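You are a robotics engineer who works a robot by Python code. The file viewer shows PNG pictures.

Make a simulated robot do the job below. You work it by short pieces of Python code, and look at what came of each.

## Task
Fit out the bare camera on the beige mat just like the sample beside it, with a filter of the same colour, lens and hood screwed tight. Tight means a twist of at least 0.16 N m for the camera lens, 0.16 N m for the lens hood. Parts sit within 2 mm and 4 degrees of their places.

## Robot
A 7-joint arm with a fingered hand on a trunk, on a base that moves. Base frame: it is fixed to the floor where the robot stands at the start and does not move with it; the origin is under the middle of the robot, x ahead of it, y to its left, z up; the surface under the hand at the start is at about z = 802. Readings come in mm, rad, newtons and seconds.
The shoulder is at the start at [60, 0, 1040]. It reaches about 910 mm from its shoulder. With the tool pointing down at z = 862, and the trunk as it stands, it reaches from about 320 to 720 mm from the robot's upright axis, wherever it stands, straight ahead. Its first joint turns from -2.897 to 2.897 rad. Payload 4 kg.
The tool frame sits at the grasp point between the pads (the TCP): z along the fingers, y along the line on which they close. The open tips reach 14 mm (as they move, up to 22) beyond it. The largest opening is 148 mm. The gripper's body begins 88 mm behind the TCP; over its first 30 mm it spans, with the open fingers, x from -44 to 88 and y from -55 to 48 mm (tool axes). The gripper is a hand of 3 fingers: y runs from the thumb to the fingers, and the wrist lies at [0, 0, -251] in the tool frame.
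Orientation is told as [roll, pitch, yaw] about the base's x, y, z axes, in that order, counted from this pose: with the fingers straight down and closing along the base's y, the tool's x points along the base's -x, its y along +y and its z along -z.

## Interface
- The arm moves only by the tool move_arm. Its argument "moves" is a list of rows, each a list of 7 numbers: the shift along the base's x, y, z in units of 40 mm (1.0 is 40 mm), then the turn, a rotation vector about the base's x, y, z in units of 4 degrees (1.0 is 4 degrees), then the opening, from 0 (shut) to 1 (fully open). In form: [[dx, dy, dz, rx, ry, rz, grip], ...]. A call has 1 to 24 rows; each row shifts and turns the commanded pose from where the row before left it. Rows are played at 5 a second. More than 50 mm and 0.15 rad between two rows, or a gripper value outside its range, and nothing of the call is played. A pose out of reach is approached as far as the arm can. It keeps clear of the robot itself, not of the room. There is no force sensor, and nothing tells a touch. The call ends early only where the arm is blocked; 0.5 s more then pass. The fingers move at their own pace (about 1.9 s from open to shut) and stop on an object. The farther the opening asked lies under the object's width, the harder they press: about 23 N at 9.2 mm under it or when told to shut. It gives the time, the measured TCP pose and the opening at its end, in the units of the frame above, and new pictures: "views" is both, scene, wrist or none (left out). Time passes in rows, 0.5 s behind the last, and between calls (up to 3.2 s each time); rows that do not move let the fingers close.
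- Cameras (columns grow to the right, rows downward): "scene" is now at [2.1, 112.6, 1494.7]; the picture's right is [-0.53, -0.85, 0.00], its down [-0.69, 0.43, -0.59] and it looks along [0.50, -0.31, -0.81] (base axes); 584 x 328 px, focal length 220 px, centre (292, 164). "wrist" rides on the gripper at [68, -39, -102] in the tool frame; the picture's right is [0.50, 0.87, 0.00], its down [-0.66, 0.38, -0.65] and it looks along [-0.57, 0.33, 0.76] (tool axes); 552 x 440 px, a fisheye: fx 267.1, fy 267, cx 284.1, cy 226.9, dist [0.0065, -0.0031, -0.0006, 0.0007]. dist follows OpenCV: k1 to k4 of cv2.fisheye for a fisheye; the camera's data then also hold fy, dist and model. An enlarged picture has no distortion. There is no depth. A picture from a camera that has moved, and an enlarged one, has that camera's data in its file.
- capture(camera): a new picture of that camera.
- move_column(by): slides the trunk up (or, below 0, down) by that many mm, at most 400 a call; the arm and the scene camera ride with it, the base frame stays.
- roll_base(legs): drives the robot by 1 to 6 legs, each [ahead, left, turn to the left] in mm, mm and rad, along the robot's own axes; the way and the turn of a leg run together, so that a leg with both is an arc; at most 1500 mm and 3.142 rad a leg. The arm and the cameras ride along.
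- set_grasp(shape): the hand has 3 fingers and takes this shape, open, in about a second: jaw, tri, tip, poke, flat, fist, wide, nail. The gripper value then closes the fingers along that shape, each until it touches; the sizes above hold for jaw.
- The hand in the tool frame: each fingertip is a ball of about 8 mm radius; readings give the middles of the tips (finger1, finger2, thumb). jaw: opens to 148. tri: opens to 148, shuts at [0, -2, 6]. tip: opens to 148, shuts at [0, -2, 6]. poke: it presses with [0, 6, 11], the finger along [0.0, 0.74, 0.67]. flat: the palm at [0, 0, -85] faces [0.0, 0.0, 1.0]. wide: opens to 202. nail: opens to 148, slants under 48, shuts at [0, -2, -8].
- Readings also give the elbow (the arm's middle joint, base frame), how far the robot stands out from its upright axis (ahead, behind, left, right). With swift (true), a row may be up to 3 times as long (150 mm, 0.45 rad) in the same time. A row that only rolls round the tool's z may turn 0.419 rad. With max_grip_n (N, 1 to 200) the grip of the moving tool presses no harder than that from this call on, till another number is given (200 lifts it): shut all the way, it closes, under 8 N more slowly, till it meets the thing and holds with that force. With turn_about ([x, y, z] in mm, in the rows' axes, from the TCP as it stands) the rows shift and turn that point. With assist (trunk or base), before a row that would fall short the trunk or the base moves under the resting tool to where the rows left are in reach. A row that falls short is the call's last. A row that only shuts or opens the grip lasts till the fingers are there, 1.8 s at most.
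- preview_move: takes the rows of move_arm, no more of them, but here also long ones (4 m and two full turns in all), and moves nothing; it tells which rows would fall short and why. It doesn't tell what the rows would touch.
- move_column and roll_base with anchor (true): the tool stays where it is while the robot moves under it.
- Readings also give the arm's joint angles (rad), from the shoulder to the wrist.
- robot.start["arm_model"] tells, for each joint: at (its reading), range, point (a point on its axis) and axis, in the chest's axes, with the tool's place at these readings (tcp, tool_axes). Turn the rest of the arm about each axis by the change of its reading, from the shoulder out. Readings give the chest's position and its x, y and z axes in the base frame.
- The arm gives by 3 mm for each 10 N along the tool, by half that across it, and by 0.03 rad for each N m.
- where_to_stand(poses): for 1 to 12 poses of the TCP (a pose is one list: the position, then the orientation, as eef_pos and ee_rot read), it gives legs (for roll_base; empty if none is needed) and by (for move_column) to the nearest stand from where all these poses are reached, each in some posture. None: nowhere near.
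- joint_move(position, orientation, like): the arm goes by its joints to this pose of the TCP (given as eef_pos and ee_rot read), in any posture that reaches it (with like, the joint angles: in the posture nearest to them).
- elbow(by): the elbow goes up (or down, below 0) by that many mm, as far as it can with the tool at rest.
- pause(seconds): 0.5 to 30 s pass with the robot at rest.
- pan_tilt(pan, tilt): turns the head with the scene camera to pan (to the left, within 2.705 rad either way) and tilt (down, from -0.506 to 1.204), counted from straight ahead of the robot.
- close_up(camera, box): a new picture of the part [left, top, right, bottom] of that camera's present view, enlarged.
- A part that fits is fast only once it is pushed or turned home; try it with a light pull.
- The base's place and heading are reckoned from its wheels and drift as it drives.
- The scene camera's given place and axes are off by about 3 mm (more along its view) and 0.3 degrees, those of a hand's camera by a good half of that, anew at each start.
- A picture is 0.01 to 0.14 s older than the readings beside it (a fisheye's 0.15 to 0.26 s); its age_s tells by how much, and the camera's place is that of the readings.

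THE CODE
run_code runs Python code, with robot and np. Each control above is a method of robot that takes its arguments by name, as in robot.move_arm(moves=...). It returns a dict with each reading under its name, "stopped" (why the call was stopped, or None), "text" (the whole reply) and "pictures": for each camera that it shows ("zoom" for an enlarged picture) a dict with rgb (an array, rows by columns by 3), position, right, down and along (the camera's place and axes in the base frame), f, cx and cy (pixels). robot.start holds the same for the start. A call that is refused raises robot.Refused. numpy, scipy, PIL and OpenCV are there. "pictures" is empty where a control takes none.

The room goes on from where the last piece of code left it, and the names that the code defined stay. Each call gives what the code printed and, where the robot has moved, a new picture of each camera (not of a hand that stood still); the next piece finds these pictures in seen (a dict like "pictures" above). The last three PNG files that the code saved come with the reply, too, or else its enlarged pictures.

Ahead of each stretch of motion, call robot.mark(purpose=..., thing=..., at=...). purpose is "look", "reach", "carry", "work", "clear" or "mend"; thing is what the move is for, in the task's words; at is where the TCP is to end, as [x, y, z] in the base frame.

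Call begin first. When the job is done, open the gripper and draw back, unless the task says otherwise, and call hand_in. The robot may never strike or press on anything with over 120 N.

Request:
begin()

```text
The code runs in /workdir/runs/start0.
t: 0.0
eef_pos: [344.6, 141.1, 1111.8]
ee_rot: [0.0, 0.0, -0.002]
finger_gap: 147.8
shape: jaw
fingertips: [[71.2, 40.6, 6.0], [-70.6, 41.1, 6.2], [0.3, -81.7, 5.6]]
joint angles: [-0.415, -0.129, 0.038, 1.861, 0.005, 1.41, -1.119]
elbow: [54.7, 0.5, 1376.3]
trunk travel left (down, up): [-475.0, 115.0]
robot x, y, heading: [-0.5, 2.8, 0.001]
stands out: [428.0, 285.0, 298.0, 261.0]
chest position: [0.3, -0.4, 1039.9]
chest axes: [[1.0, 0.0, 0.0], [0.0, 1.0, -0.0001], [0.0, 0.0001, 1.0]]
head pan, tilt: [-0.553, 0.944]
at 0 s; pictures: scene, wrist
```

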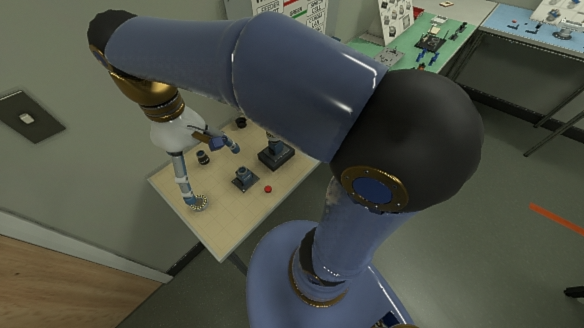

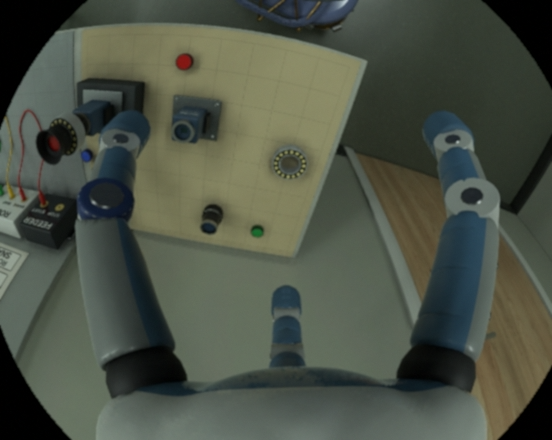

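```python
import numpy as np
from PIL import Image
print(robot.start.keys())
for k,v in robot.start.items():
    if k not in ('pictures','text'): print(k,v)
for c,p in robot.start['pictures'].items():
    print(c,{k:(v if k!='rgb' else v.shape) for k,v in p.items()})
r=robot.close_up(camera='wrist',box=[20,40,240,215])
print({k:(v if k!='rgb' else v.shape) for k,v in r['pictures']['zoom'].items()})
r=robot.close_up(camera='wrist',box=[150,110,330,255])
r=robot.close_up(camera='scene',box=[185,105,315,215])
```

```text
dict_keys(['stopped', 'text', 't', 'eef_pos', 'ee_rot', 'finger_gap', 'shape', 'fingertips', 'joint angles', 'elbow', 'trunk travel left (down, up)', 'robot x, y, heading', 'stands out', 'chest position', 'chest axes', 'head pan, tilt', 'pictures', 'arm_model'])
stopped None
t 0.0
eef_pos [344.6, 141.1, 1111.8]
ee_rot [0.0, 0.0, -0.002]
finger_gap 147.8
shape jaw
fingertips [[71.2, 40.6, 6.0], [-70.6, 41.1, 6.2], [0.3, -81.7, 5.6]]
joint angles [-0.415, -0.129, 0.038, 1.861, 0.005, 1.41, -1.119]
elbow [54.7, 0.5, 1376.3]
trunk travel left (down, up) [-475.0, 115.0]
robot x, y, heading [-0.5, 2.8, 0.001]
stands out [428.0, 285.0, 298.0, 261.0]
chest position [0.3, -0.4, 1039.9]
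chest axes [[1.0, 0.0, 0.0], [0.0, 1.0, -0.0001], [0.0, 0.0001, 1.0]]
head pan, tilt [-0.553, 0.944]
arm_model {'at': [-0.41556, -0.12985, 0.03787, 1.86104, 0.00489, 1.40988, -1.11823], 'range': [[-2.86234, 2.86234], [-1.46608, 2.05949], [-2.56563, 2.56563], [0.03491, 2.56563], [-2.86234, 2.86234], [-2.00713, 2.00713], [-3.00197, 3.00197]], 'point': [[60.0, -0.1, -161.7], [60.0, -0.1, 0.2], [48.0, -5.4, 100.3], [52.7, -1.8, 338.7], [149.8, 45.5, 358.2], [345.0, 140.4, 323.0], [345.0, 140.4, 253.0]], 'axis': [[0.0, 0.0001, -1.0], [-0.4036, 0.9149, 0.0001], [-0.1184, -0.0523, 0.9916], [-0.4377, 0.8991, -0.0048], [0.8879, 0.4314, -0.1599], [-0.437, 0.8995, -0.0001], [0.0003, 0.0001, -1.0]], 'slides': [False, False, False, False, False, False, False], 'tcp': [345.1, 140.4, 72.3], 'tool_axes': [[-1.0, 0.0003, -0.0003], [0.0003, 1.0, 0.0001], [0.0003, 0.0001, -1.0]]}
scene {'position': array([   2.1,  112.6, 1494.7]), 'right': array([-5.258e-01, -8.506e-01,  1.000e-04]), 'down': array([-0.689 ,  0.4258, -0.5864]), 'along': array([ 0.4988, -0.3084, -0.81  ]), 'f': 220.2, 'cx': 292.0, 'cy': 164.0, 'age_s': 0.035, 'rgb': (328, 584, 3)}
wrist {'position': array([ 278.3,  101.1, 1215.1]), 'right': array([-0.4987,  0.8668, -0.0015]), 'down': array([0.6554, 0.3782, 0.6538]), 'along': array([ 0.5673,  0.3251, -0.7567]), 'f': 267.1, 'cx': 284.1, 'cy': 226.9, 'fy': 267.0, 'dist': array([ 0.0065, -0.0031, -0.0006,  0.0007]), 'model': 'fisheye', 'age_s': 0.209, 'rgb': (440, 552, 3)}
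{'position': array([ 278.3,  101.1, 1215.1]), 'right': array([-0.4987,  0.8668, -0.0015]), 'down': array([0.6554, 0.3782, 0.6538]), 'along': array([ 0.5673,  0.3251, -0.7567]), 'f': 262.9, 'cx': 563.6, 'cy': 563.6, 'age_s': 0.209, 'rgb': (552, 552, 3)}
at 0 s; pictures: 002_zoom.png, 003_zoom.png, 004_zoom.png
```

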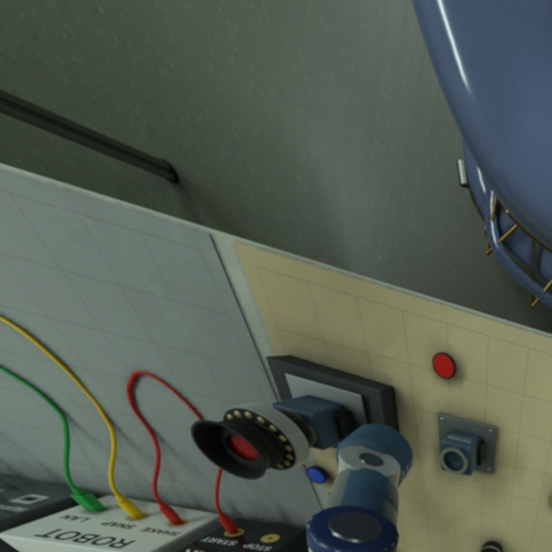

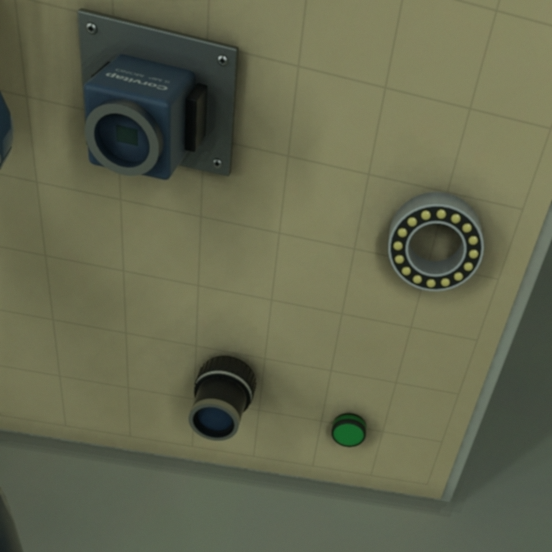

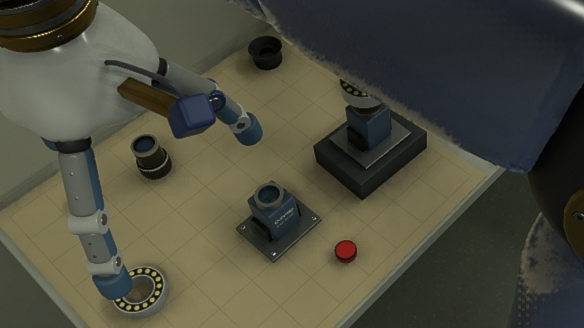

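```python
Z={}
def zoom(cam,box,name=None):
    r=robot.close_up(camera=cam,box=box); p=r['pictures']['zoom']
    if name: Z[name]=p
    print(name,{k:(np.round(v,4).tolist() if isinstance(v,np.ndarray) else v) for k,v in p.items() if k!='rgb'},p['rgb'].shape)
    return p
zoom('wrist',[30,85,130,180],'w_sample');
zoom('wrist',[150,80,240,160],'w_cam');
zoom('wrist',[185,185,275,255],'w_lens');
```

```text
w_sample {'position': [278.3, 101.1, 1215.1], 'right': [-0.4987, 0.8668, -0.0015], 'down': [0.6554, 0.3782, 0.6538], 'along': [0.5673, 0.3251, -0.7567], 'f': 552.6, 'cx': 914.8, 'cy': 586.6, 'age_s': 0.209} (552, 552, 3)
w_cam {'position': [278.3, 101.1, 1215.1], 'right': [-0.4987, 0.8668, -0.0015], 'down': [0.6554, 0.3782, 0.6538], 'along': [0.5673, 0.3251, -0.7567], 'f': 1230.2, 'cx': 761.0, 'cy': 851.6, 'age_s': 0.209} (552, 552, 3)
w_lens {'position': [278.3, 101.1, 1215.1], 'right': [-0.4987, 0.8668, -0.0015], 'down': [0.6554, 0.3782, 0.6538], 'along': [0.5673, 0.3251, -0.7567], 'f': 1542.3, 'cx': 604.7, 'cy': 318.3, 'age_s': 0.209} (552, 552, 3)
at 0 s; pictures: 005_zoom.png, 006_zoom.png, 007_zoom.png
```

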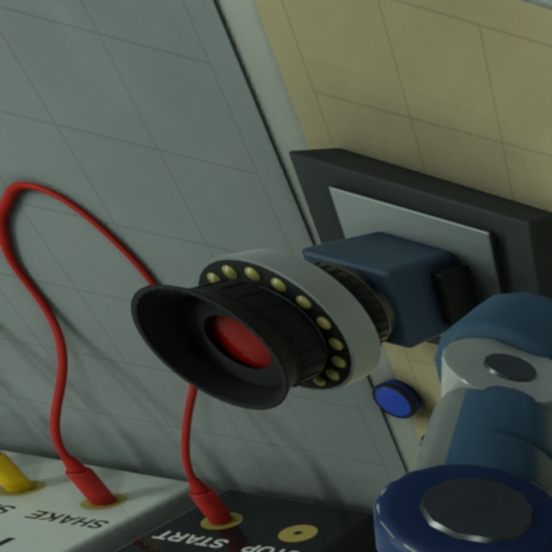

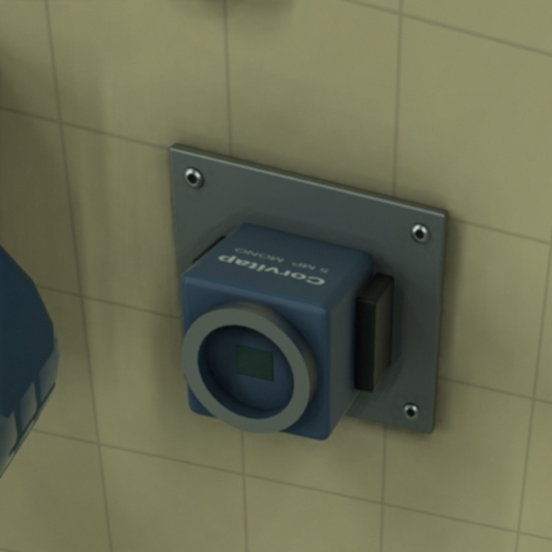

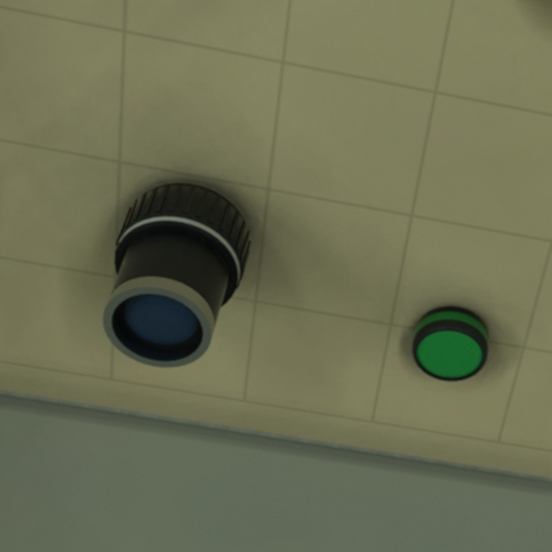

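```python
zoom('scene',[215,150,285,200],'s_cam');
zoom('scene',[225,110,305,175],'s_sample');
zoom('scene',[170,140,230,220],'s_lens');
```

```text
s_cam {'position': [2.1, 112.6, 1494.7], 'right': [-0.5258, -0.8506, 0.0001], 'down': [-0.689, 0.4258, -0.5864], 'along': [0.4988, -0.3084, -0.81], 'f': 1444.7, 'cx': 567.5, 'cy': 91.8, 'age_s': 0.035} (328, 584, 3)
s_sample {'position': [2.1, 112.6, 1494.7], 'right': [-0.5258, -0.8506, 0.0001], 'down': [-0.689, 0.4258, -0.5864], 'along': [0.4988, -0.3084, -0.81], 'f': 1111.3, 'cx': 428.2, 'cy': 272.5, 'age_s': 0.035} (328, 584, 3)
s_lens {'position': [2.1, 112.6, 1494.7], 'right': [-0.5258, -0.8506, 0.0001], 'down': [-0.689, 0.4258, -0.5864], 'along': [0.4988, -0.3084, -0.81], 'f': 903.0, 'cx': 669.2, 'cy': 98.4, 'age_s': 0.035} (328, 584, 3)
at 0 s; pictures: 008_zoom.png, 009_zoom.png, 010_zoom.png
```

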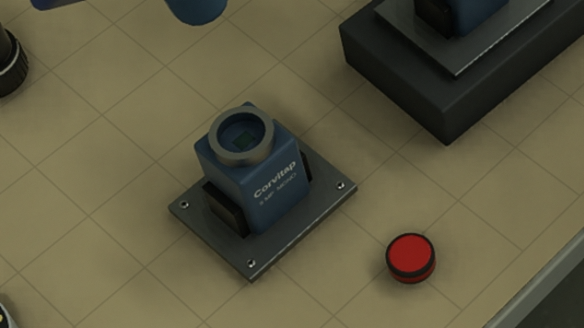

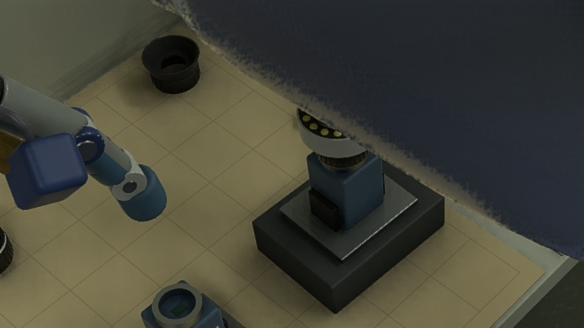

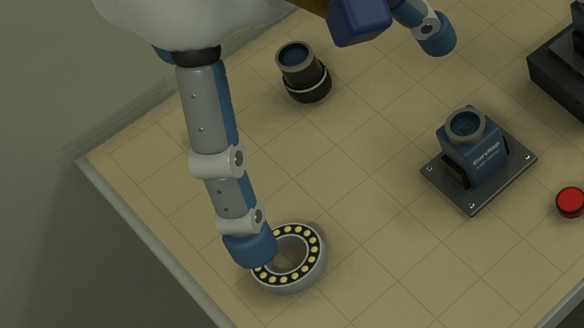

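```python
import cv2
def ray(p,u,v):
    if p.get('model')=='fisheye':
        K=np.array([[p['f'],0,p['cx']],[0,p['fy'],p['cy']],[0,0,1.]])
        x=(u-p['cx'])/p['f'];y=(v-p['cy'])/p['fy'];td=np.hypot(x,y);t=td;k=p['dist']
        for _ in range(20): t=td/(1+k[0]*t**2+k[1]*t**4+k[2]*t**6+k[3]*t**8)
        s=np.sin(t)/max(td,1e-9); c=np.array([x*s,y*s,np.cos(t)])
    else: c=np.array([(u-p['cx'])/p['f'],(v-p['cy'])/p['f'],1.])
    d=c[0]*np.array(p['right'])+c[1]*np.array(p['down'])+c[2]*np.array(p['along'])
    return np.array(p['position'],float),d/np.linalg.norm(d)
def proj(p,X):
    X=np.atleast_2d(np.array(X,float))-np.array(p['position'])
    c=np.stack([X@np.array(p['right']),X@np.array(p['down']),X@np.array(p['along'])],1)
    if p.get('model')=='fisheye':
        r=np.hypot(c[:,0],c[:,1]);t=np.arctan2(r,c[:,2]);k=p['dist']
        td=t*(1+k[0]*t**2+k[1]*t**4+k[2]*t**6+k[3]*t**8);s=td/np.maximum(r,1e-9)
        return np.stack([p['cx']+p['f']*c[:,0]*s,p['cy']+p['fy']*c[:,1]*s],1)
    return np.stack([p['cx']+p['f']*c[:,0]/c[:,2],p['cy']+p['f']*c[:,1]/c[:,2]],1)
def onz(p,u,v,z):
    o,d=ray(p,u,v);return o+d*(z-o[2])/d[2]
def tri(*obs):
    A=np.zeros((3,3));b=np.zeros(3);R=[]
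    for p,u,v in obs:
        o,d=ray(p,u,v);M=np.eye(3)-np.outer(d,d);A+=M;b+=M@o;R.append((o,M))
    X=np.linalg.solve(A,b)
    return np.round(X,1),[round(float(np.linalg.norm(M@(X-o))),2) for o,M in R]
np.set_printoptions(suppress=True,precision=3,linewidth=160)
print('mount top',tri((Z['w_cam'],249,366),(Z['s_cam'],241,133)))
print('screw',tri((Z['w_cam'],193,177),(Z['s_cam'],340,185)))
print('screw',tri((Z['w_cam'],420,232),(Z['s_cam'],251,263)))
print('screw',tri((Z['w_cam'],410,411),(Z['s_cam'],185,205)))
print('lens top',tri((Z['w_lens'],159,321),(Z['s_lens'],294,55)))
print('green',onz(Z['w_lens'],450,353,812))
print('ring',onz(Z['s_lens'],287,254,822))
print('red',onz(Z['s_cam'],410,253,812))
print('hood',onz(Z['s_sample'],171,54,830))
zoom('wrist',[255,130,325,200],'w_ring');
zoom('wrist',[160,35,215,90],'w_red');
zoom('scene',[225,110,260,135],'s_hood');
```

```text
mount top (array([458.6,  34.9, 862.4]), [1.93, 1.93])
screw (array([443.8,  -6.8, 796.1]), [1.77, 1.77])
screw (array([421.9,  58.4, 800.7]), [2.33, 2.33])
screw (array([480.7,  74.1, 793.2]), [2.38, 2.38])
lens top (array([563.6, 131.1, 911.2]), [1.09, 1.09])
green [621.752 235.132 812.   ]
ring [447.046 204.888 822.   ]
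red [375.831 -18.535 812.   ]
hood [725.387 -74.217 830.   ]
w_ring {'position': [278.3, 101.1, 1215.1], 'right': [-0.4987, 0.8668, -0.0015], 'down': [0.6554, 0.3782, 0.6538], 'along': [0.5673, 0.3251, -0.7567], 'f': 1960.3, 'cx': 229.9, 'cy': 749.7, 'age_s': 0.209} (552, 552, 3)
w_red {'position': [278.3, 101.1, 1215.1], 'right': [-0.4987, 0.8668, -0.0015], 'down': [0.6554, 0.3782, 0.6538], 'along': [0.5673, 0.3251, -0.7567], 'f': 1430.4, 'cx': 928.7, 'cy': 1376.0, 'age_s': 0.209} (552, 552, 3)
s_hood {'position': [2.1, 112.6, 1494.7], 'right': [-0.5258, -0.8506, 0.0001], 'down': [-0.689, 0.4258, -0.5864], 'along': [0.4988, -0.3084, -0.81], 'f': 2889.5, 'cx': 941.4, 'cy': 708.5, 'age_s': 0.035} (328, 584, 3)
at 0 s; pictures: 011_zoom.png, 012_zoom.png, 013_zoom.png
```

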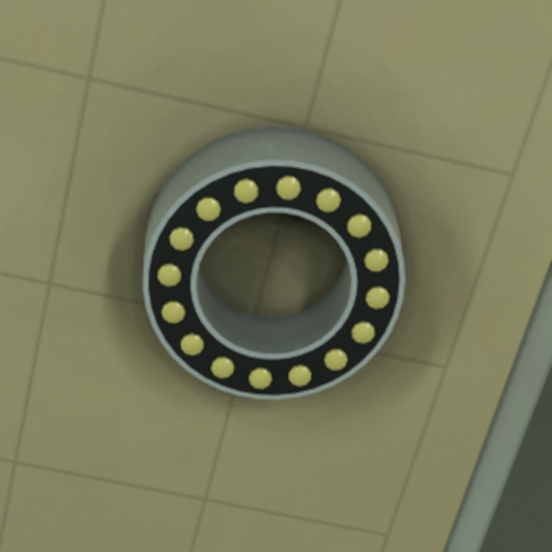

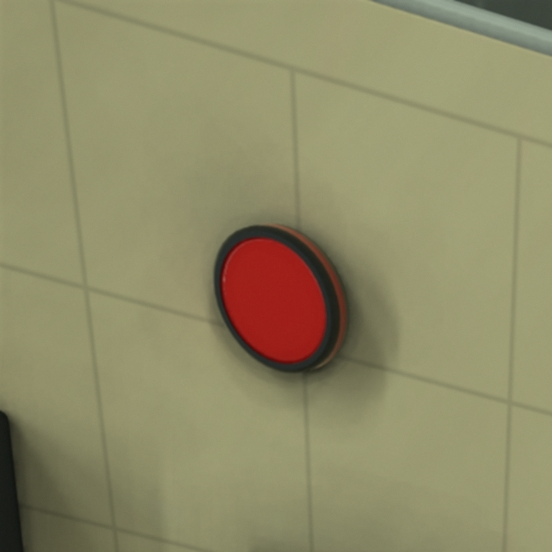

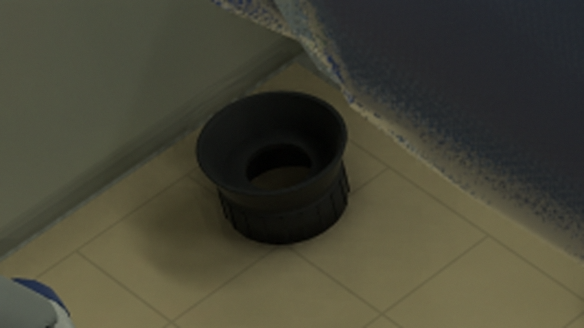

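```python
def rect(p,z,x0,x1,y0,y1,s=2):
    # image: up = +x, left = +y
    xs=np.arange(x1,x0,-1/s);ys=np.arange(y1,y0,-1/s)
    X,Y=np.meshgrid(xs,ys,indexing='ij')
    uv=proj(p,np.stack([X.ravel(),Y.ravel(),np.full(X.size,z)],1)).astype(np.float32)
    return cv2.remap(p['rgb'],uv[:,0].reshape(X.shape),uv[:,1].reshape(X.shape),cv2.INTER_CUBIC)
def gridticks(im,x0,x1,y0,y1,s,step=50):
    im=im.copy()
    for x in np.arange(np.ceil(x0/step)*step,x1,step):
        for y in np.arange(np.ceil(y0/step)*step,y1,step):
            cv2.drawMarker(im,(int((y1-y)*s),int((x1-x)*s)),(255,0,255),cv2.MARKER_CROSS,7,1)
    return im
def gam(im,g=0.7): return (255*(im/255.)**g).astype(np.uint8)
a=zoom('wrist',[110,20,380,270],'w_all'); b=zoom('scene',[140,105,330,265],'s_all')
for n,p in (('a',robot.start['pictures']['wrist']),('b',b)):
    Image.fromarray(gridticks(gam(rect(p,802,280,800,-220,340,1.8)),280,800,-220,340,1.8)).save(f'{n}.png')
```

```text
w_all {'position': [278.3, 101.1, 1215.1], 'right': [-0.4987, 0.8668, -0.0015], 'down': [0.6554, 0.3782, 0.6538], 'along': [0.5673, 0.3251, -0.7567], 'f': 367.4, 'cx': 375.5, 'cy': 464.2, 'age_s': 0.209} (552, 552, 3)
s_all {'position': [2.1, 112.6, 1494.7], 'right': [-0.5258, -0.8506, 0.0001], 'down': [-0.689, 0.4258, -0.5864], 'along': [0.4988, -0.3084, -0.81], 'f': 451.5, 'cx': 408.9, 'cy': 121.0, 'age_s': 0.035} (328, 584, 3)
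at 0 s; pictures: a.png, b.png
```

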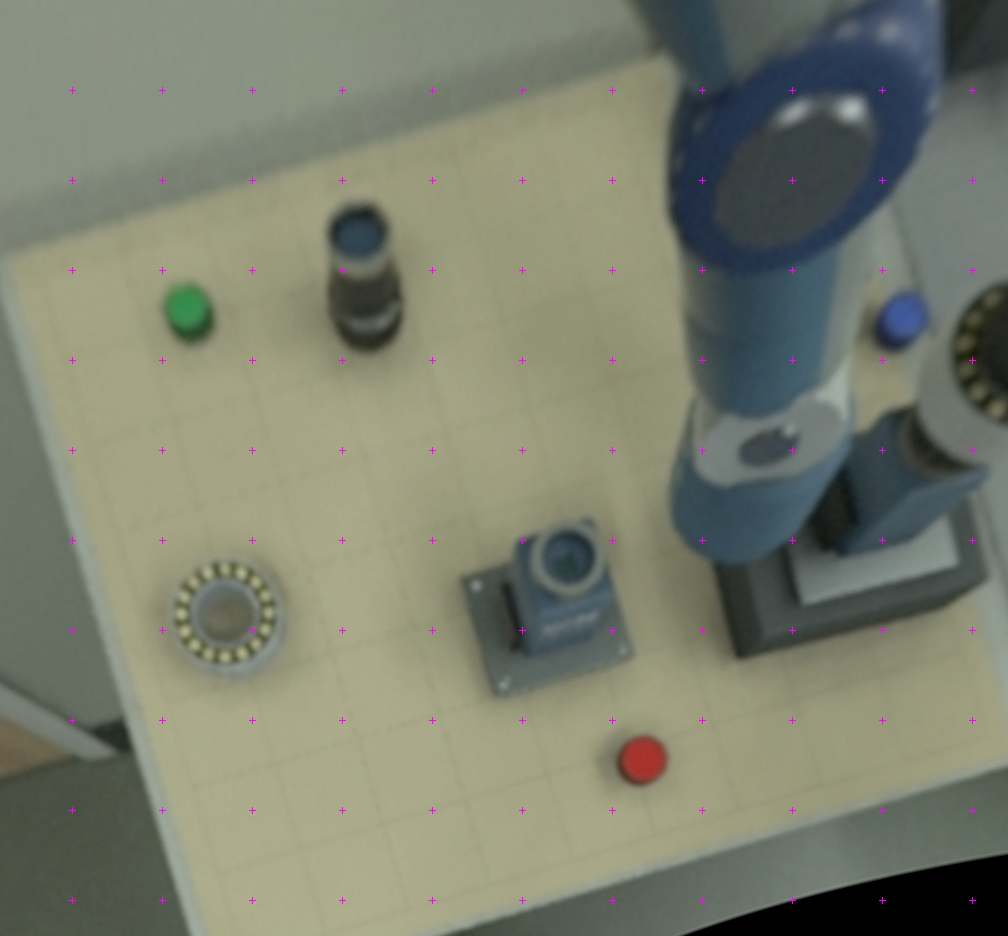

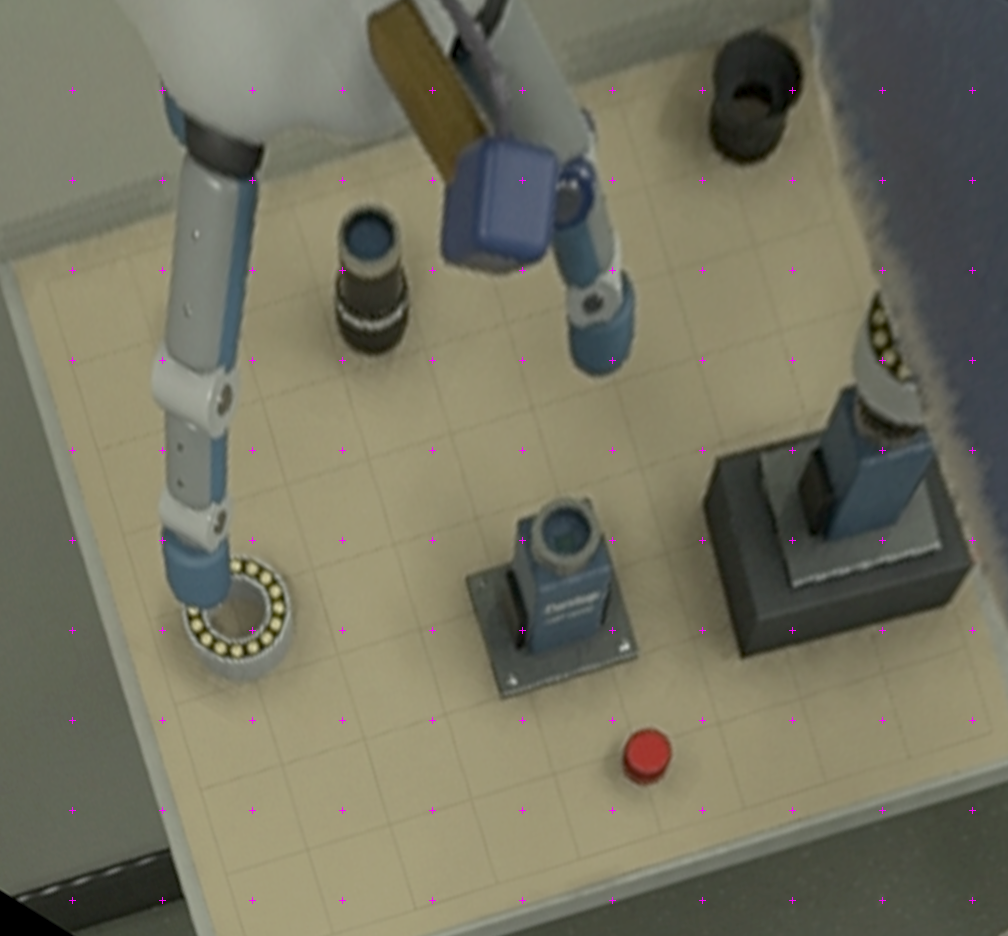

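```python
poses=[[731,-76,825,0,0,0],[731,-76,900,0,0,0],[376,-18,818,0,0,0],[447,208,822,0,0,0],[625,137,835,0,0,0],[458,35,880,0,0,0],[458,35,1000,0,0,0]]
r=robot.where_to_stand(poses=poses);print(r['text'])
p0=np.array(robot.start['eef_pos'])
for P in ([731,-76,825],[700,-76,825],[680,-76,825],[376,-18,818],[330,-18,818],[310,-18,818],[290,-18,818]):
    d=(np.array(P)-p0)/40
    r=robot.preview_move(moves=[[*d,0,0,0,0.5]]);print(P,r['text'])
zoom('scene',[130,150,450,328],'s_floor');
zoom('wrist',[200,0,420,160],'w_floor');
```

```text
legs: [[225.0, -150.0, 0.0]]
by: -200.0
[731, -76, 825] would fall short: row 1 (row 1: the arm is stretched; short by 18.0 mm and 0.0 rad; no clear posture reaches the last pose from here; it does with the base 100.0 mm ahead and 0.0 to the left; it does with the tool turned by [0.0, -0.262, 0.0] rad about the base axes; with assist the robot looks for a place from which the rows are in reach)
fingertips at the last pose, as now bent (base frame): [[660.0, -36.0, 819.0], [802.0, -36.0, 819.0], [731.0, -159.0, 819.0]]
[700, -76, 825] every row is in reach
fingertips at the last pose, as now bent (base frame): [[629.0, -36.0, 819.0], [771.0, -36.0, 819.0], [700.0, -159.0, 819.0]]
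[680, -76, 825] every row is in reach
fingertips at the last pose, as now bent (base frame): [[609.0, -36.0, 819.0], [751.0, -36.0, 819.0], [680.0, -159.0, 819.0]]
[376, -18, 818] every row is in reach
fingertips at the last pose, as now bent (base frame): [[305.0, 22.0, 812.0], [447.0, 22.0, 812.0], [376.0, -101.0, 812.0]]
[330, -18, 818] every row is in reach
fingertips at the last pose, as now bent (base frame): [[259.0, 22.0, 812.0], [401.0, 22.0, 812.0], [330.0, -101.0, 812.0]]
[310, -18, 818] would fall short: row 1 (row 1: joint 4 at its end (1 is at the shoulder); short by 20.0 mm and 0.0 rad; the last pose is in reach with the trunk moved by -50.0 mm; with assist the robot looks for a place from which the rows are in reach)
fingertips at the last pose, as now bent (base frame): [[239.0, 22.0, 812.0], [381.0, 22.0, 812.0], [310.0, -101.0, 812.0]]
[290, -18, 818] would fall short: row 1 (row 1: joint 4 at its end (1 is at the shoulder); short by 67.0 mm and 0.0 rad; the last pose is in reach with the trunk moved by -100.0 mm; with assist the robot looks for a place from which the rows are in reach)
fingertips at the last pose, as now bent (base frame): [[219.0, 22.0, 812.0], [361.0, 22.0, 812.0], [290.0, -101.0, 812.0]]
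s_floor {'position': [2.1, 112.6, 1494.7], 'right': [-0.5258, -0.8506, 0.0001], 'down': [-0.689, 0.4258, -0.5864], 'along': [0.4988, -0.3084, -0.81], 'f': 401.9, 'cx': 295.6, 'cy': 28.7, 'age_s': 0.035} (328, 584, 3)
w_floor {'position': [278.3, 101.1, 1215.1], 'right': [-0.4987, 0.8668, -0.0015], 'down': [0.6554, 0.3782, 0.6538], 'along': [0.5673, 0.3251, -0.7567], 'f': 453.0, 'cx': 199.5, 'cy': 628.1, 'age_s': 0.209} (552, 552, 3)
at 0 s; pictures: scene, wrist, 024_zoom.png, 025_zoom.png
```

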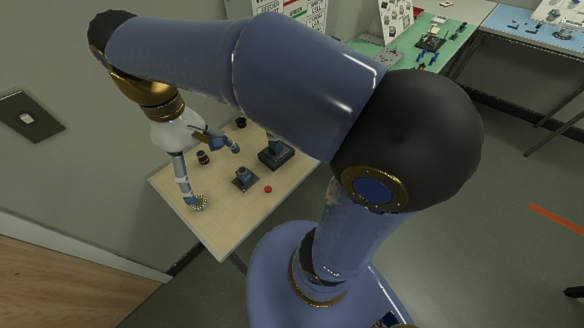

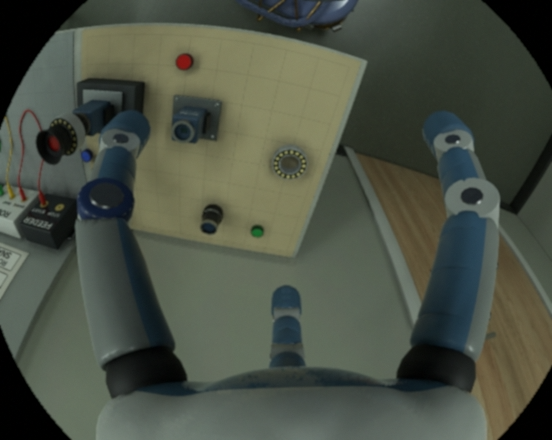

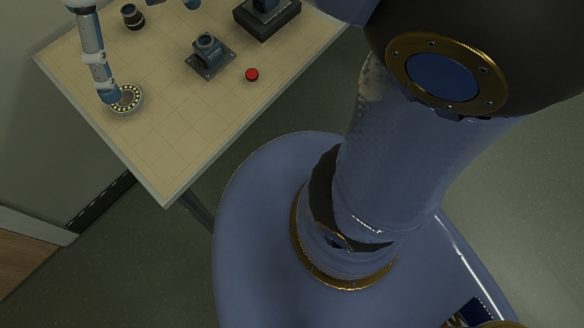

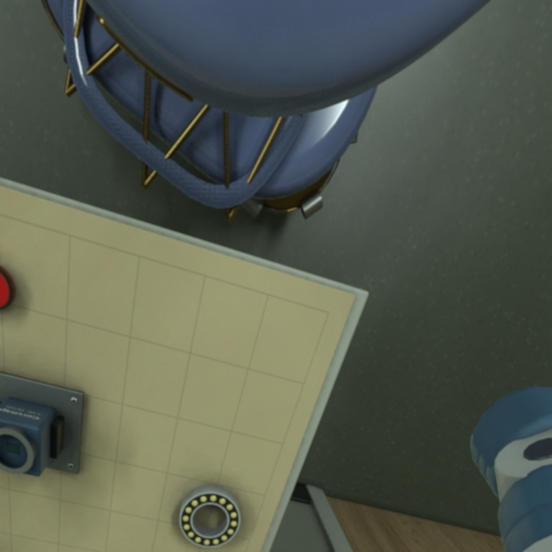

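```python
p=Z['s_floor']
print('table edge',[np.round(onz(p,u,v,800)) for u,v in [(166,209),(260,116),(350,28)]])
for z in (700,800,850,900):
    print(z,[np.round(onz(p,u,v,z))[:2].tolist() for u,v in [(218,320),(213,240),(222,192),(250,153),(300,131),(340,134)]])
print('leg',[np.round(onz(p,200,215,z)) for z in (0,300,600,750)])
p=Z['w_floor']
print('table edge',[np.round(onz(p,u,v,800)) for u,v in [(367,292),(0,179)]])
for z in (700,800,850,900):
    print(z,[np.round(onz(p,u,v,z))[:2].tolist() for u,v in [(95,15),(150,75),(200,102),(270,116),(350,100),(430,50),(487,2)]])
for z in (0,100,200,300,400):
    print(z,[np.round(onz(p,u,v,z))[:2].tolist() for u,v in [(70,93),(147,185),(230,218),(310,215),(357,140)]])
```

```text
table edge [array([235., 214., 800.]), array([295.,   8., 800.]), array([ 370., -252.,  800.])]
700 [[67.0, 218.0], [176.0, 177.0], [241.0, 128.0], [279.0, 48.0], [265.0, -61.0], [217.0, -127.0]]
800 [[59.0, 205.0], [154.0, 169.0], [211.0, 126.0], [244.0, 56.0], [232.0, -39.0], [190.0, -97.0]]
850 [[55.0, 198.0], [143.0, 165.0], [196.0, 125.0], [227.0, 60.0], [216.0, -28.0], [176.0, -82.0]]
900 [[51.0, 192.0], [132.0, 161.0], [181.0, 124.0], [209.0, 64.0], [199.0, -17.0], [163.0, -67.0]]
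leg [array([423., 239.,   0.]), array([338., 213., 300.]), array([254., 188., 600.]), array([212., 175., 750.])]
table edge [array([244., 223., 800.]), array([319., -26., 800.])]
700 [[214.0, -20.0], [219.0, 24.0], [212.0, 63.0], [192.0, 112.0], [155.0, 159.0], [109.0, 193.0], [75.0, 210.0]]
800 [[227.0, 3.0], [231.0, 39.0], [225.0, 70.0], [209.0, 110.0], [179.0, 148.0], [142.0, 175.0], [115.0, 189.0]]
850 [[233.0, 15.0], [236.0, 47.0], [231.0, 74.0], [217.0, 109.0], [191.0, 142.0], [158.0, 166.0], [134.0, 179.0]]
900 [[239.0, 27.0], [242.0, 54.0], [238.0, 78.0], [225.0, 108.0], [203.0, 137.0], [175.0, 157.0], [154.0, 168.0]]
0 [[227.0, -193.0], [264.0, -25.0], [225.0, 138.0], [142.0, 273.0], [19.0, 283.0]]
100 [[231.0, -168.0], [266.0, -15.0], [229.0, 135.0], [153.0, 259.0], [40.0, 268.0]]
200 [[236.0, -144.0], [267.0, -5.0], [233.0, 132.0], [164.0, 245.0], [61.0, 253.0]]
300 [[240.0, -120.0], [268.0, 6.0], [238.0, 129.0], [176.0, 231.0], [83.0, 238.0]]
400 [[244.0, -96.0], [269.0, 16.0], [242.0, 126.0], [187.0, 217.0], [104.0, 223.0]]
at 0 s; pictures: none, as the robot has not moved
```

```python
zoom('wrist',[38,105,98,170],'w_sample2');
zoom('scene',[250,125,305,175],'s_sample2');
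zoom('wrist',[0,0,280,220],'w_right');
p=dict(Z['w_sample']);p.update(f=262.9,cx=563.6,cy=563.6)
print('leg foot',onz(p,175,175,0))
zoom('wrist',[195,198,232,240],'w_lens2');
zoom('scene',[188,145,218,170],'s_lens2');
Image.fromarray(gam(Z['w_sample2']['rgb'],0.6)).save('a.png')
Image.fromarray(gam(Z['w_lens2']['rgb'],0.6)).save('b.png')
Image.fromarray(gam(Z['s_lens2']['rgb'],0.6)).save('c.png')
```

```text
w_sample2 {'position': [278.3, 101.1, 1215.1], 'right': [-0.4987, 0.8668, -0.0015], 'down': [0.6554, 0.3782, 0.6538], 'along': [0.5673, 0.3251, -0.7567], 'f': 885.3, 'cx': 1304.3, 'cy': 714.1, 'age_s': 0.209} (552, 552, 3)
s_sample2 {'position': [2.1, 112.6, 1494.7], 'right': [-0.5258, -0.8506, 0.0001], 'down': [-0.689, 0.4258, -0.5864], 'along': [0.4988, -0.3084, -0.81], 'f': 1444.7, 'cx': 387.1, 'cy': 255.8, 'age_s': 0.035} (328, 584, 3)
w_right {'position': [278.3, 101.1, 1215.1], 'right': [-0.4987, 0.8668, -0.0015], 'down': [0.6554, 0.3782, 0.6538], 'along': [0.5673, 0.3251, -0.7567], 'f': 259.3, 'cx': 555.8, 'cy': 555.8, 'age_s': 0.209} (552, 552, 3)
leg foot [ 515.319 -968.748    0.   ]
w_lens2 {'position': [278.3, 101.1, 1215.1], 'right': [-0.4987, 0.8668, -0.0015], 'down': [0.6554, 0.3782, 0.6538], 'along': [0.5673, 0.3251, -0.7567], 'f': 2059.2, 'cx': 837.3, 'cy': 339.5, 'age_s': 0.209} (552, 552, 3)
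s_lens2 {'position': [2.1, 112.6, 1494.7], 'right': [-0.5258, -0.8506, 0.0001], 'down': [-0.689, 0.4258, -0.5864], 'along': [0.4988, -0.3084, -0.81], 'f': 2889.5, 'cx': 1459.7, 'cy': 249.3, 'age_s': 0.035} (328, 584, 3)
at 0 s; pictures: a.png, b.png, c.png
```

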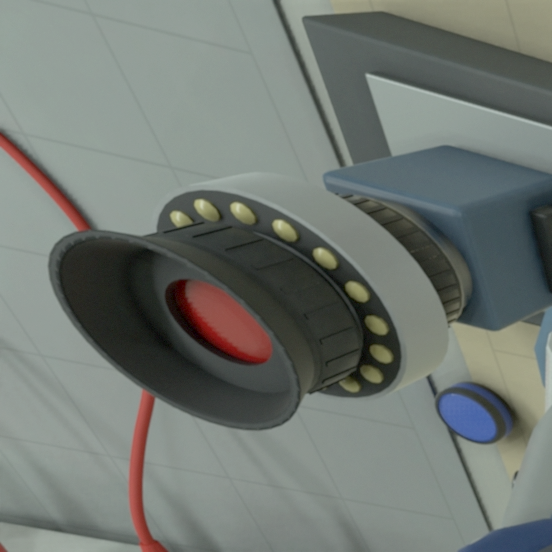

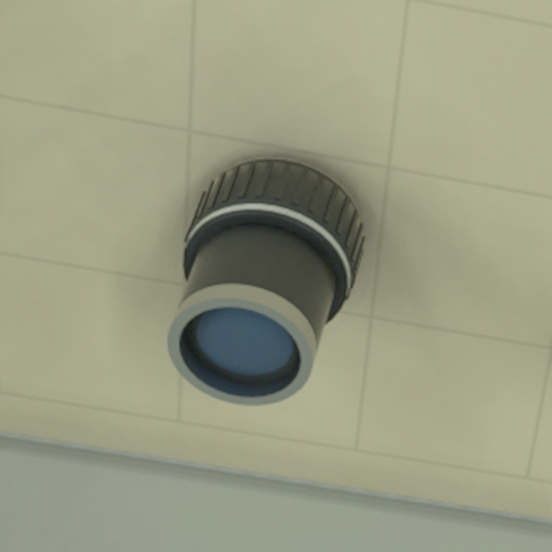

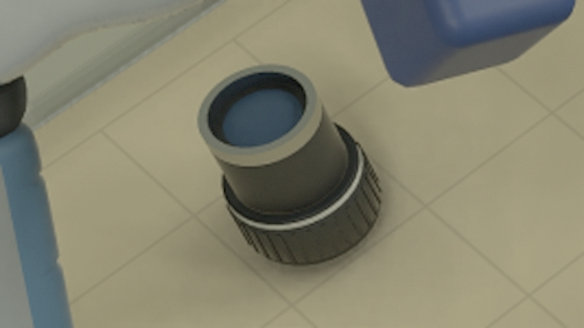

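```python
Z0=dict(Z)
Z0['w_all0']=robot.start['pictures']['wrist']
def show(r):
    print({k:r.get(k) for k in ('stopped','t','eef_pos','ee_rot','finger_gap','fingertips','joint angles','robot x, y, heading','chest position')})
robot.mark(purpose='reach',thing='camera lens (stand from which lens, filter and hood are all in reach)',at=[393,23,1112])
r=robot.roll_base(legs=[[48,-118,0]]);show(r);print(r['text'])
```

```text
{'stopped': None, 't': 1.3, 'eef_pos': [392.2, 23.9, 1112.4], 'ee_rot': [0.0, 0.0, -0.002], 'finger_gap': 147.8, 'fingertips': [[71.2, 40.6, 6.0], [-70.6, 41.1, 6.2], [0.3, -81.7, 5.6]], 'joint angles': [-0.415, -0.129, 0.038, 1.861, 0.005, 1.41, -1.119], 'robot x, y, heading': [46.4, -117.3, 0.0], 'chest position': [47.3, -116.7, 1040.0]}
t: 1.3
eef_pos: [392.2, 23.9, 1112.4]
ee_rot: [0.0, 0.0, -0.002]
finger_gap: 147.8
shape: jaw
fingertips: [[71.2, 40.6, 6.0], [-70.6, 41.1, 6.2], [0.3, -81.7, 5.6]]
joint angles: [-0.415, -0.129, 0.038, 1.861, 0.005, 1.41, -1.119]
elbow: [99.9, -116.5, 1378.2]
trunk travel left (down, up): [-475.0, 115.0]
robot x, y, heading: [46.4, -117.3, 0.0]
stands out: [427.0, 335.0, 306.0, 308.0]
chest position: [47.3, -116.7, 1040.0]
chest axes: [[1.0, 0.0009, 0.0004], [-0.0009, 1.0, -0.0006], [-0.0004, 0.0006, 1.0]]
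head pan, tilt: [-0.553, 0.944]
at 1 s; pictures: scene, wrist
```

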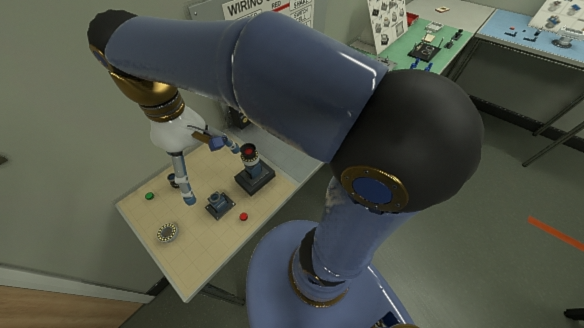

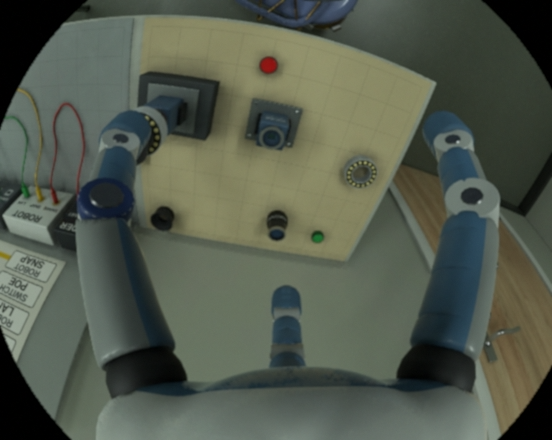

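```python
Z={}
V1=dict(seen)
def zoom(cam,box,name=None,verbose=False):
    r=robot.close_up(camera=cam,box=[float(b) for b in box]); p=r['pictures']['zoom']
    if name: Z[name]=p
    if verbose: print(name,{k:(np.round(v,4).tolist() if isinstance(v,np.ndarray) else v) for k,v in p.items() if k!='rgb'},p['rgb'].shape)
    return p
def save(im,n,g=0.7,s=1):
    if isinstance(im,dict): im=im['rgb']
    im=gam(im,g)
    if s!=1: im=cv2.resize(im,None,fx=s,fy=s,interpolation=cv2.INTER_CUBIC)
    Image.fromarray(im).save(n+'.png')
zoom('scene',[205,138,302,198],'s_sample',1);
zoom('scene',[175,178,272,233],'s_cam',1);
zoom('scene',[125,165,222,250],'s_left',1);
zoom('wrist',[232,85,316,165],'w_cam',1);
zoom('wrist',[240,185,335,260],'w_lens',1);
zoom('wrist',[130,185,200,250],'w_hood',1);
zoom('wrist',[325,140,395,205],'w_ring',1);
zoom('wrist',[235,35,305,100],'w_red',1);
zoom('wrist',[160,40,400,260],'w_all',1);
save(Z['s_sample'],'a',s=2);save(Z['s_cam'],'b',s=2);save(Z['w_hood'],'c',0.5,s=1.5)
```

```text
s_sample {'position': [49.1, -3.6, 1494.6], 'right': [-0.525, -0.8511, 0.0003], 'down': [-0.6891, 0.4249, -0.587], 'along': [0.4995, -0.3084, -0.8096], 'f': 1204.0, 'cx': 502.5, 'cy': 142.1, 'age_s': 0.021} (328, 584, 3)
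s_cam {'position': [49.1, -3.6, 1494.6], 'right': [-0.525, -0.8511, 0.0003], 'down': [-0.6891, 0.4249, -0.587], 'along': [0.4995, -0.3084, -0.8096], 'f': 1313.4, 'cx': 700.5, 'cy': -83.5, 'age_s': 0.021} (328, 584, 3)
s_left {'position': [49.1, -3.6, 1494.6], 'right': [-0.525, -0.8511, 0.0003], 'down': [-0.6891, 0.4249, -0.587], 'along': [0.4995, -0.3084, -0.8096], 'f': 849.8, 'cx': 749.3, 'cy': -3.9, 'age_s': 0.021} (328, 584, 3)
w_cam {'position': [325.9, -15.0, 1214.1], 'right': [-0.5001, 0.8659, -0.0013], 'down': [0.6536, 0.3784, 0.6554], 'along': [0.5681, 0.3269, -0.7553], 'f': 1538.2, 'cx': 342.0, 'cy': 915.1, 'age_s': 0.229} (552, 552, 3)
w_lens {'position': [325.9, -15.0, 1214.1], 'right': [-0.5001, 0.8659, -0.0013], 'down': [0.6536, 0.3784, 0.6554], 'along': [0.5681, 0.3269, -0.7553], 'f': 1521.8, 'cx': 255.6, 'cy': 301.5, 'age_s': 0.229} (552, 552, 3)
w_hood {'position': [325.9, -15.0, 1214.1], 'right': [-0.5001, 0.8659, -0.0013], 'down': [0.6536, 0.3784, 0.6554], 'along': [0.5681, 0.3269, -0.7553], 'f': 1673.3, 'cx': 1096.5, 'cy': 343.3, 'age_s': 0.229} (552, 552, 3)
w_ring {'position': [325.9, -15.0, 1214.1], 'right': [-0.5001, 0.8659, -0.0013], 'down': [0.6536, 0.3784, 0.6554], 'along': [0.5681, 0.3269, -0.7553], 'f': 1822.7, 'cx': -281.9, 'cy': 678.1, 'age_s': 0.229} (552, 552, 3)
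w_red {'position': [325.9, -15.0, 1214.1], 'right': [-0.5001, 0.8659, -0.0013], 'down': [0.6536, 0.3784, 0.6554], 'along': [0.5681, 0.3269, -0.7553], 'f': 1492.0, 'cx': 373.5, 'cy': 1319.3, 'age_s': 0.229} (552, 552, 3)
w_all {'position': [325.9, -15.0, 1214.1], 'right': [-0.5001, 0.8659, -0.0013], 'down': [0.6536, 0.3784, 0.6554], 'along': [0.5681, 0.3269, -0.7553], 'f': 467.8, 'cx': 287.0, 'cy': 460.7, 'age_s': 0.229} (552, 552, 3)
at 1 s; pictures: a.png, b.png, c.png
```

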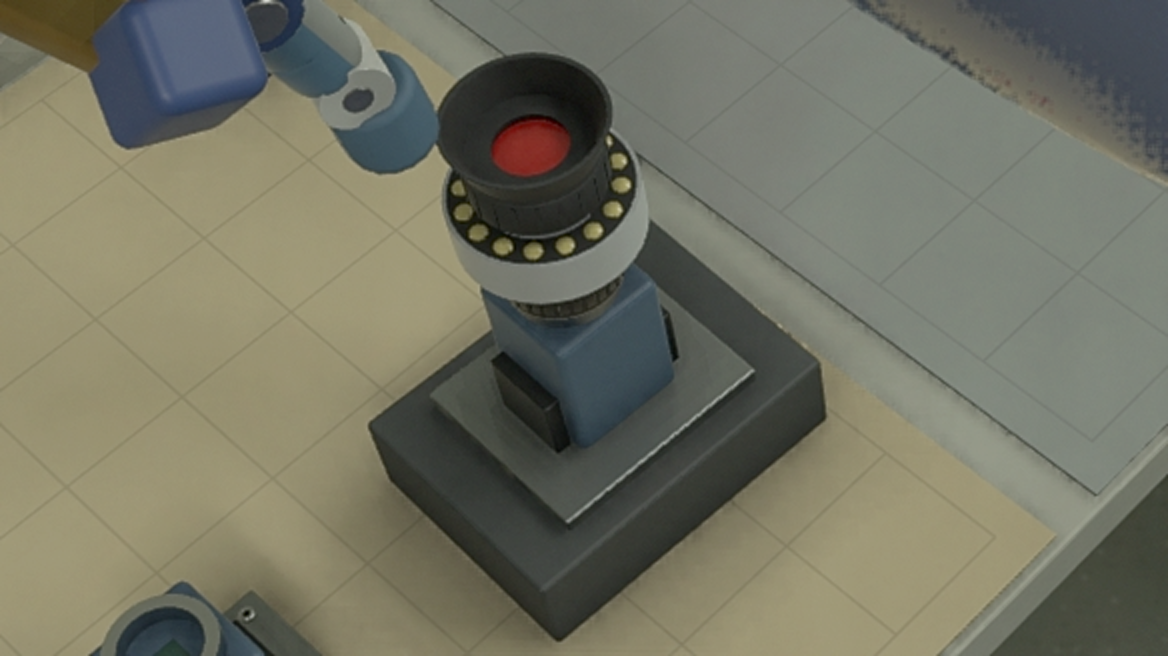

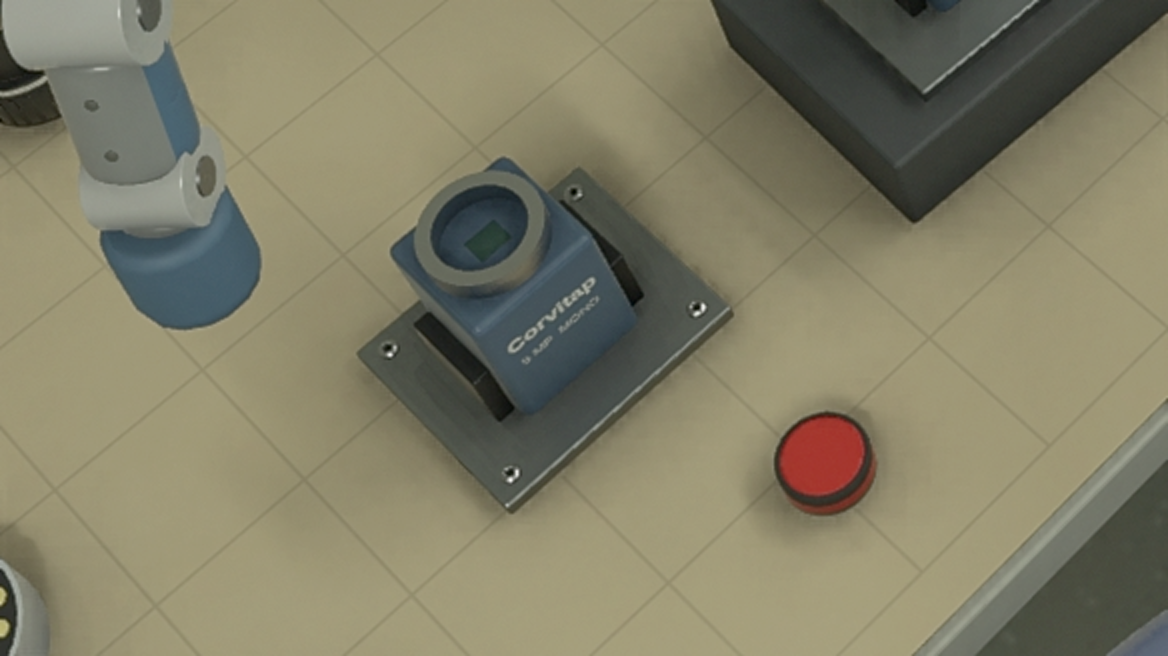

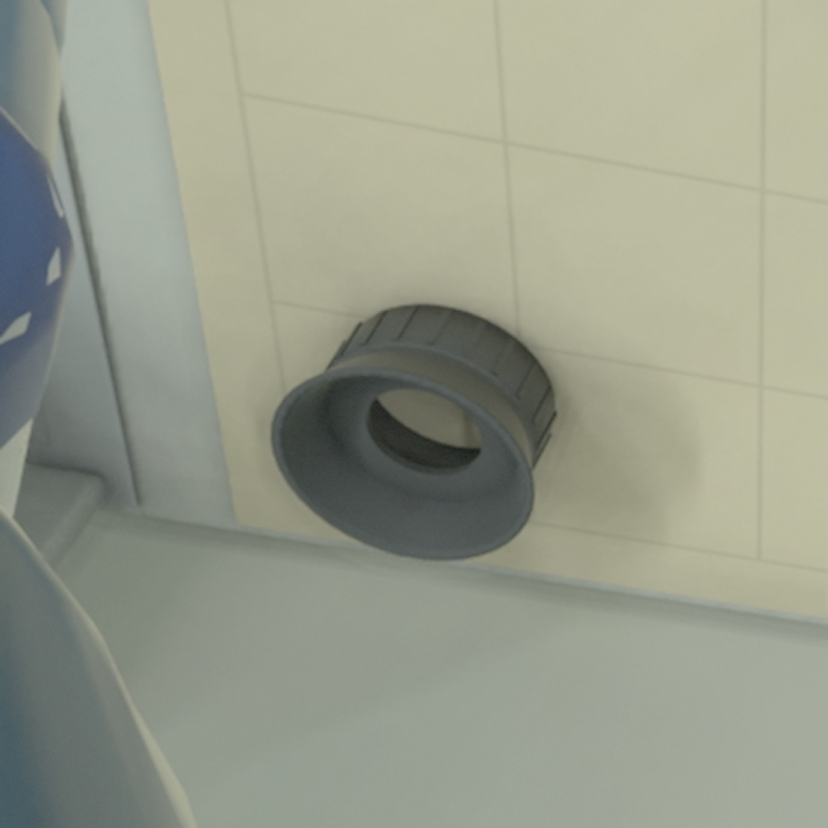

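```python
for u,v in [(243,94),(505,142),(762,189),(762,385),(273,301),(760,558)]: print(onz(Z['w_hood'],u/1.5,v/1.5,802))
for u,v in [(160,607),(305,478),(413,594),(669,581),(931,339),(1050,227),(1050,443),(378,54),(603,45)]: print(onz(Z['s_cam'],u/2,v/2,802))
save(Z['w_all'],'a',0.8,s=2);save(Z['w_lens'],'b',0.7,s=1.5);save(Z['w_cam'],'c',0.7,s=1.5)
```

```text
[ 677.595 -119.944  802.   ]
[663.511 -74.257 802.   ]
[649.272 -28.138 802.   ]
[696.92  -13.552 802.   ]
[ 725.414 -105.81   802.   ]
[744.647   0.608 802.   ]
[432.846 150.672 802.   ]
[447.98  106.073 802.   ]
[400.661  91.7   802.   ]
[367.858  31.685 802.   ]
[394.898 -59.346 802.   ]
[ 408.863 -104.627  802.   ]
[349.018 -73.89  802.   ]
[569.886  43.809 802.   ]
[536.691 -16.167 802.   ]
at 1 s; pictures: a.png, b.png, c.png
```

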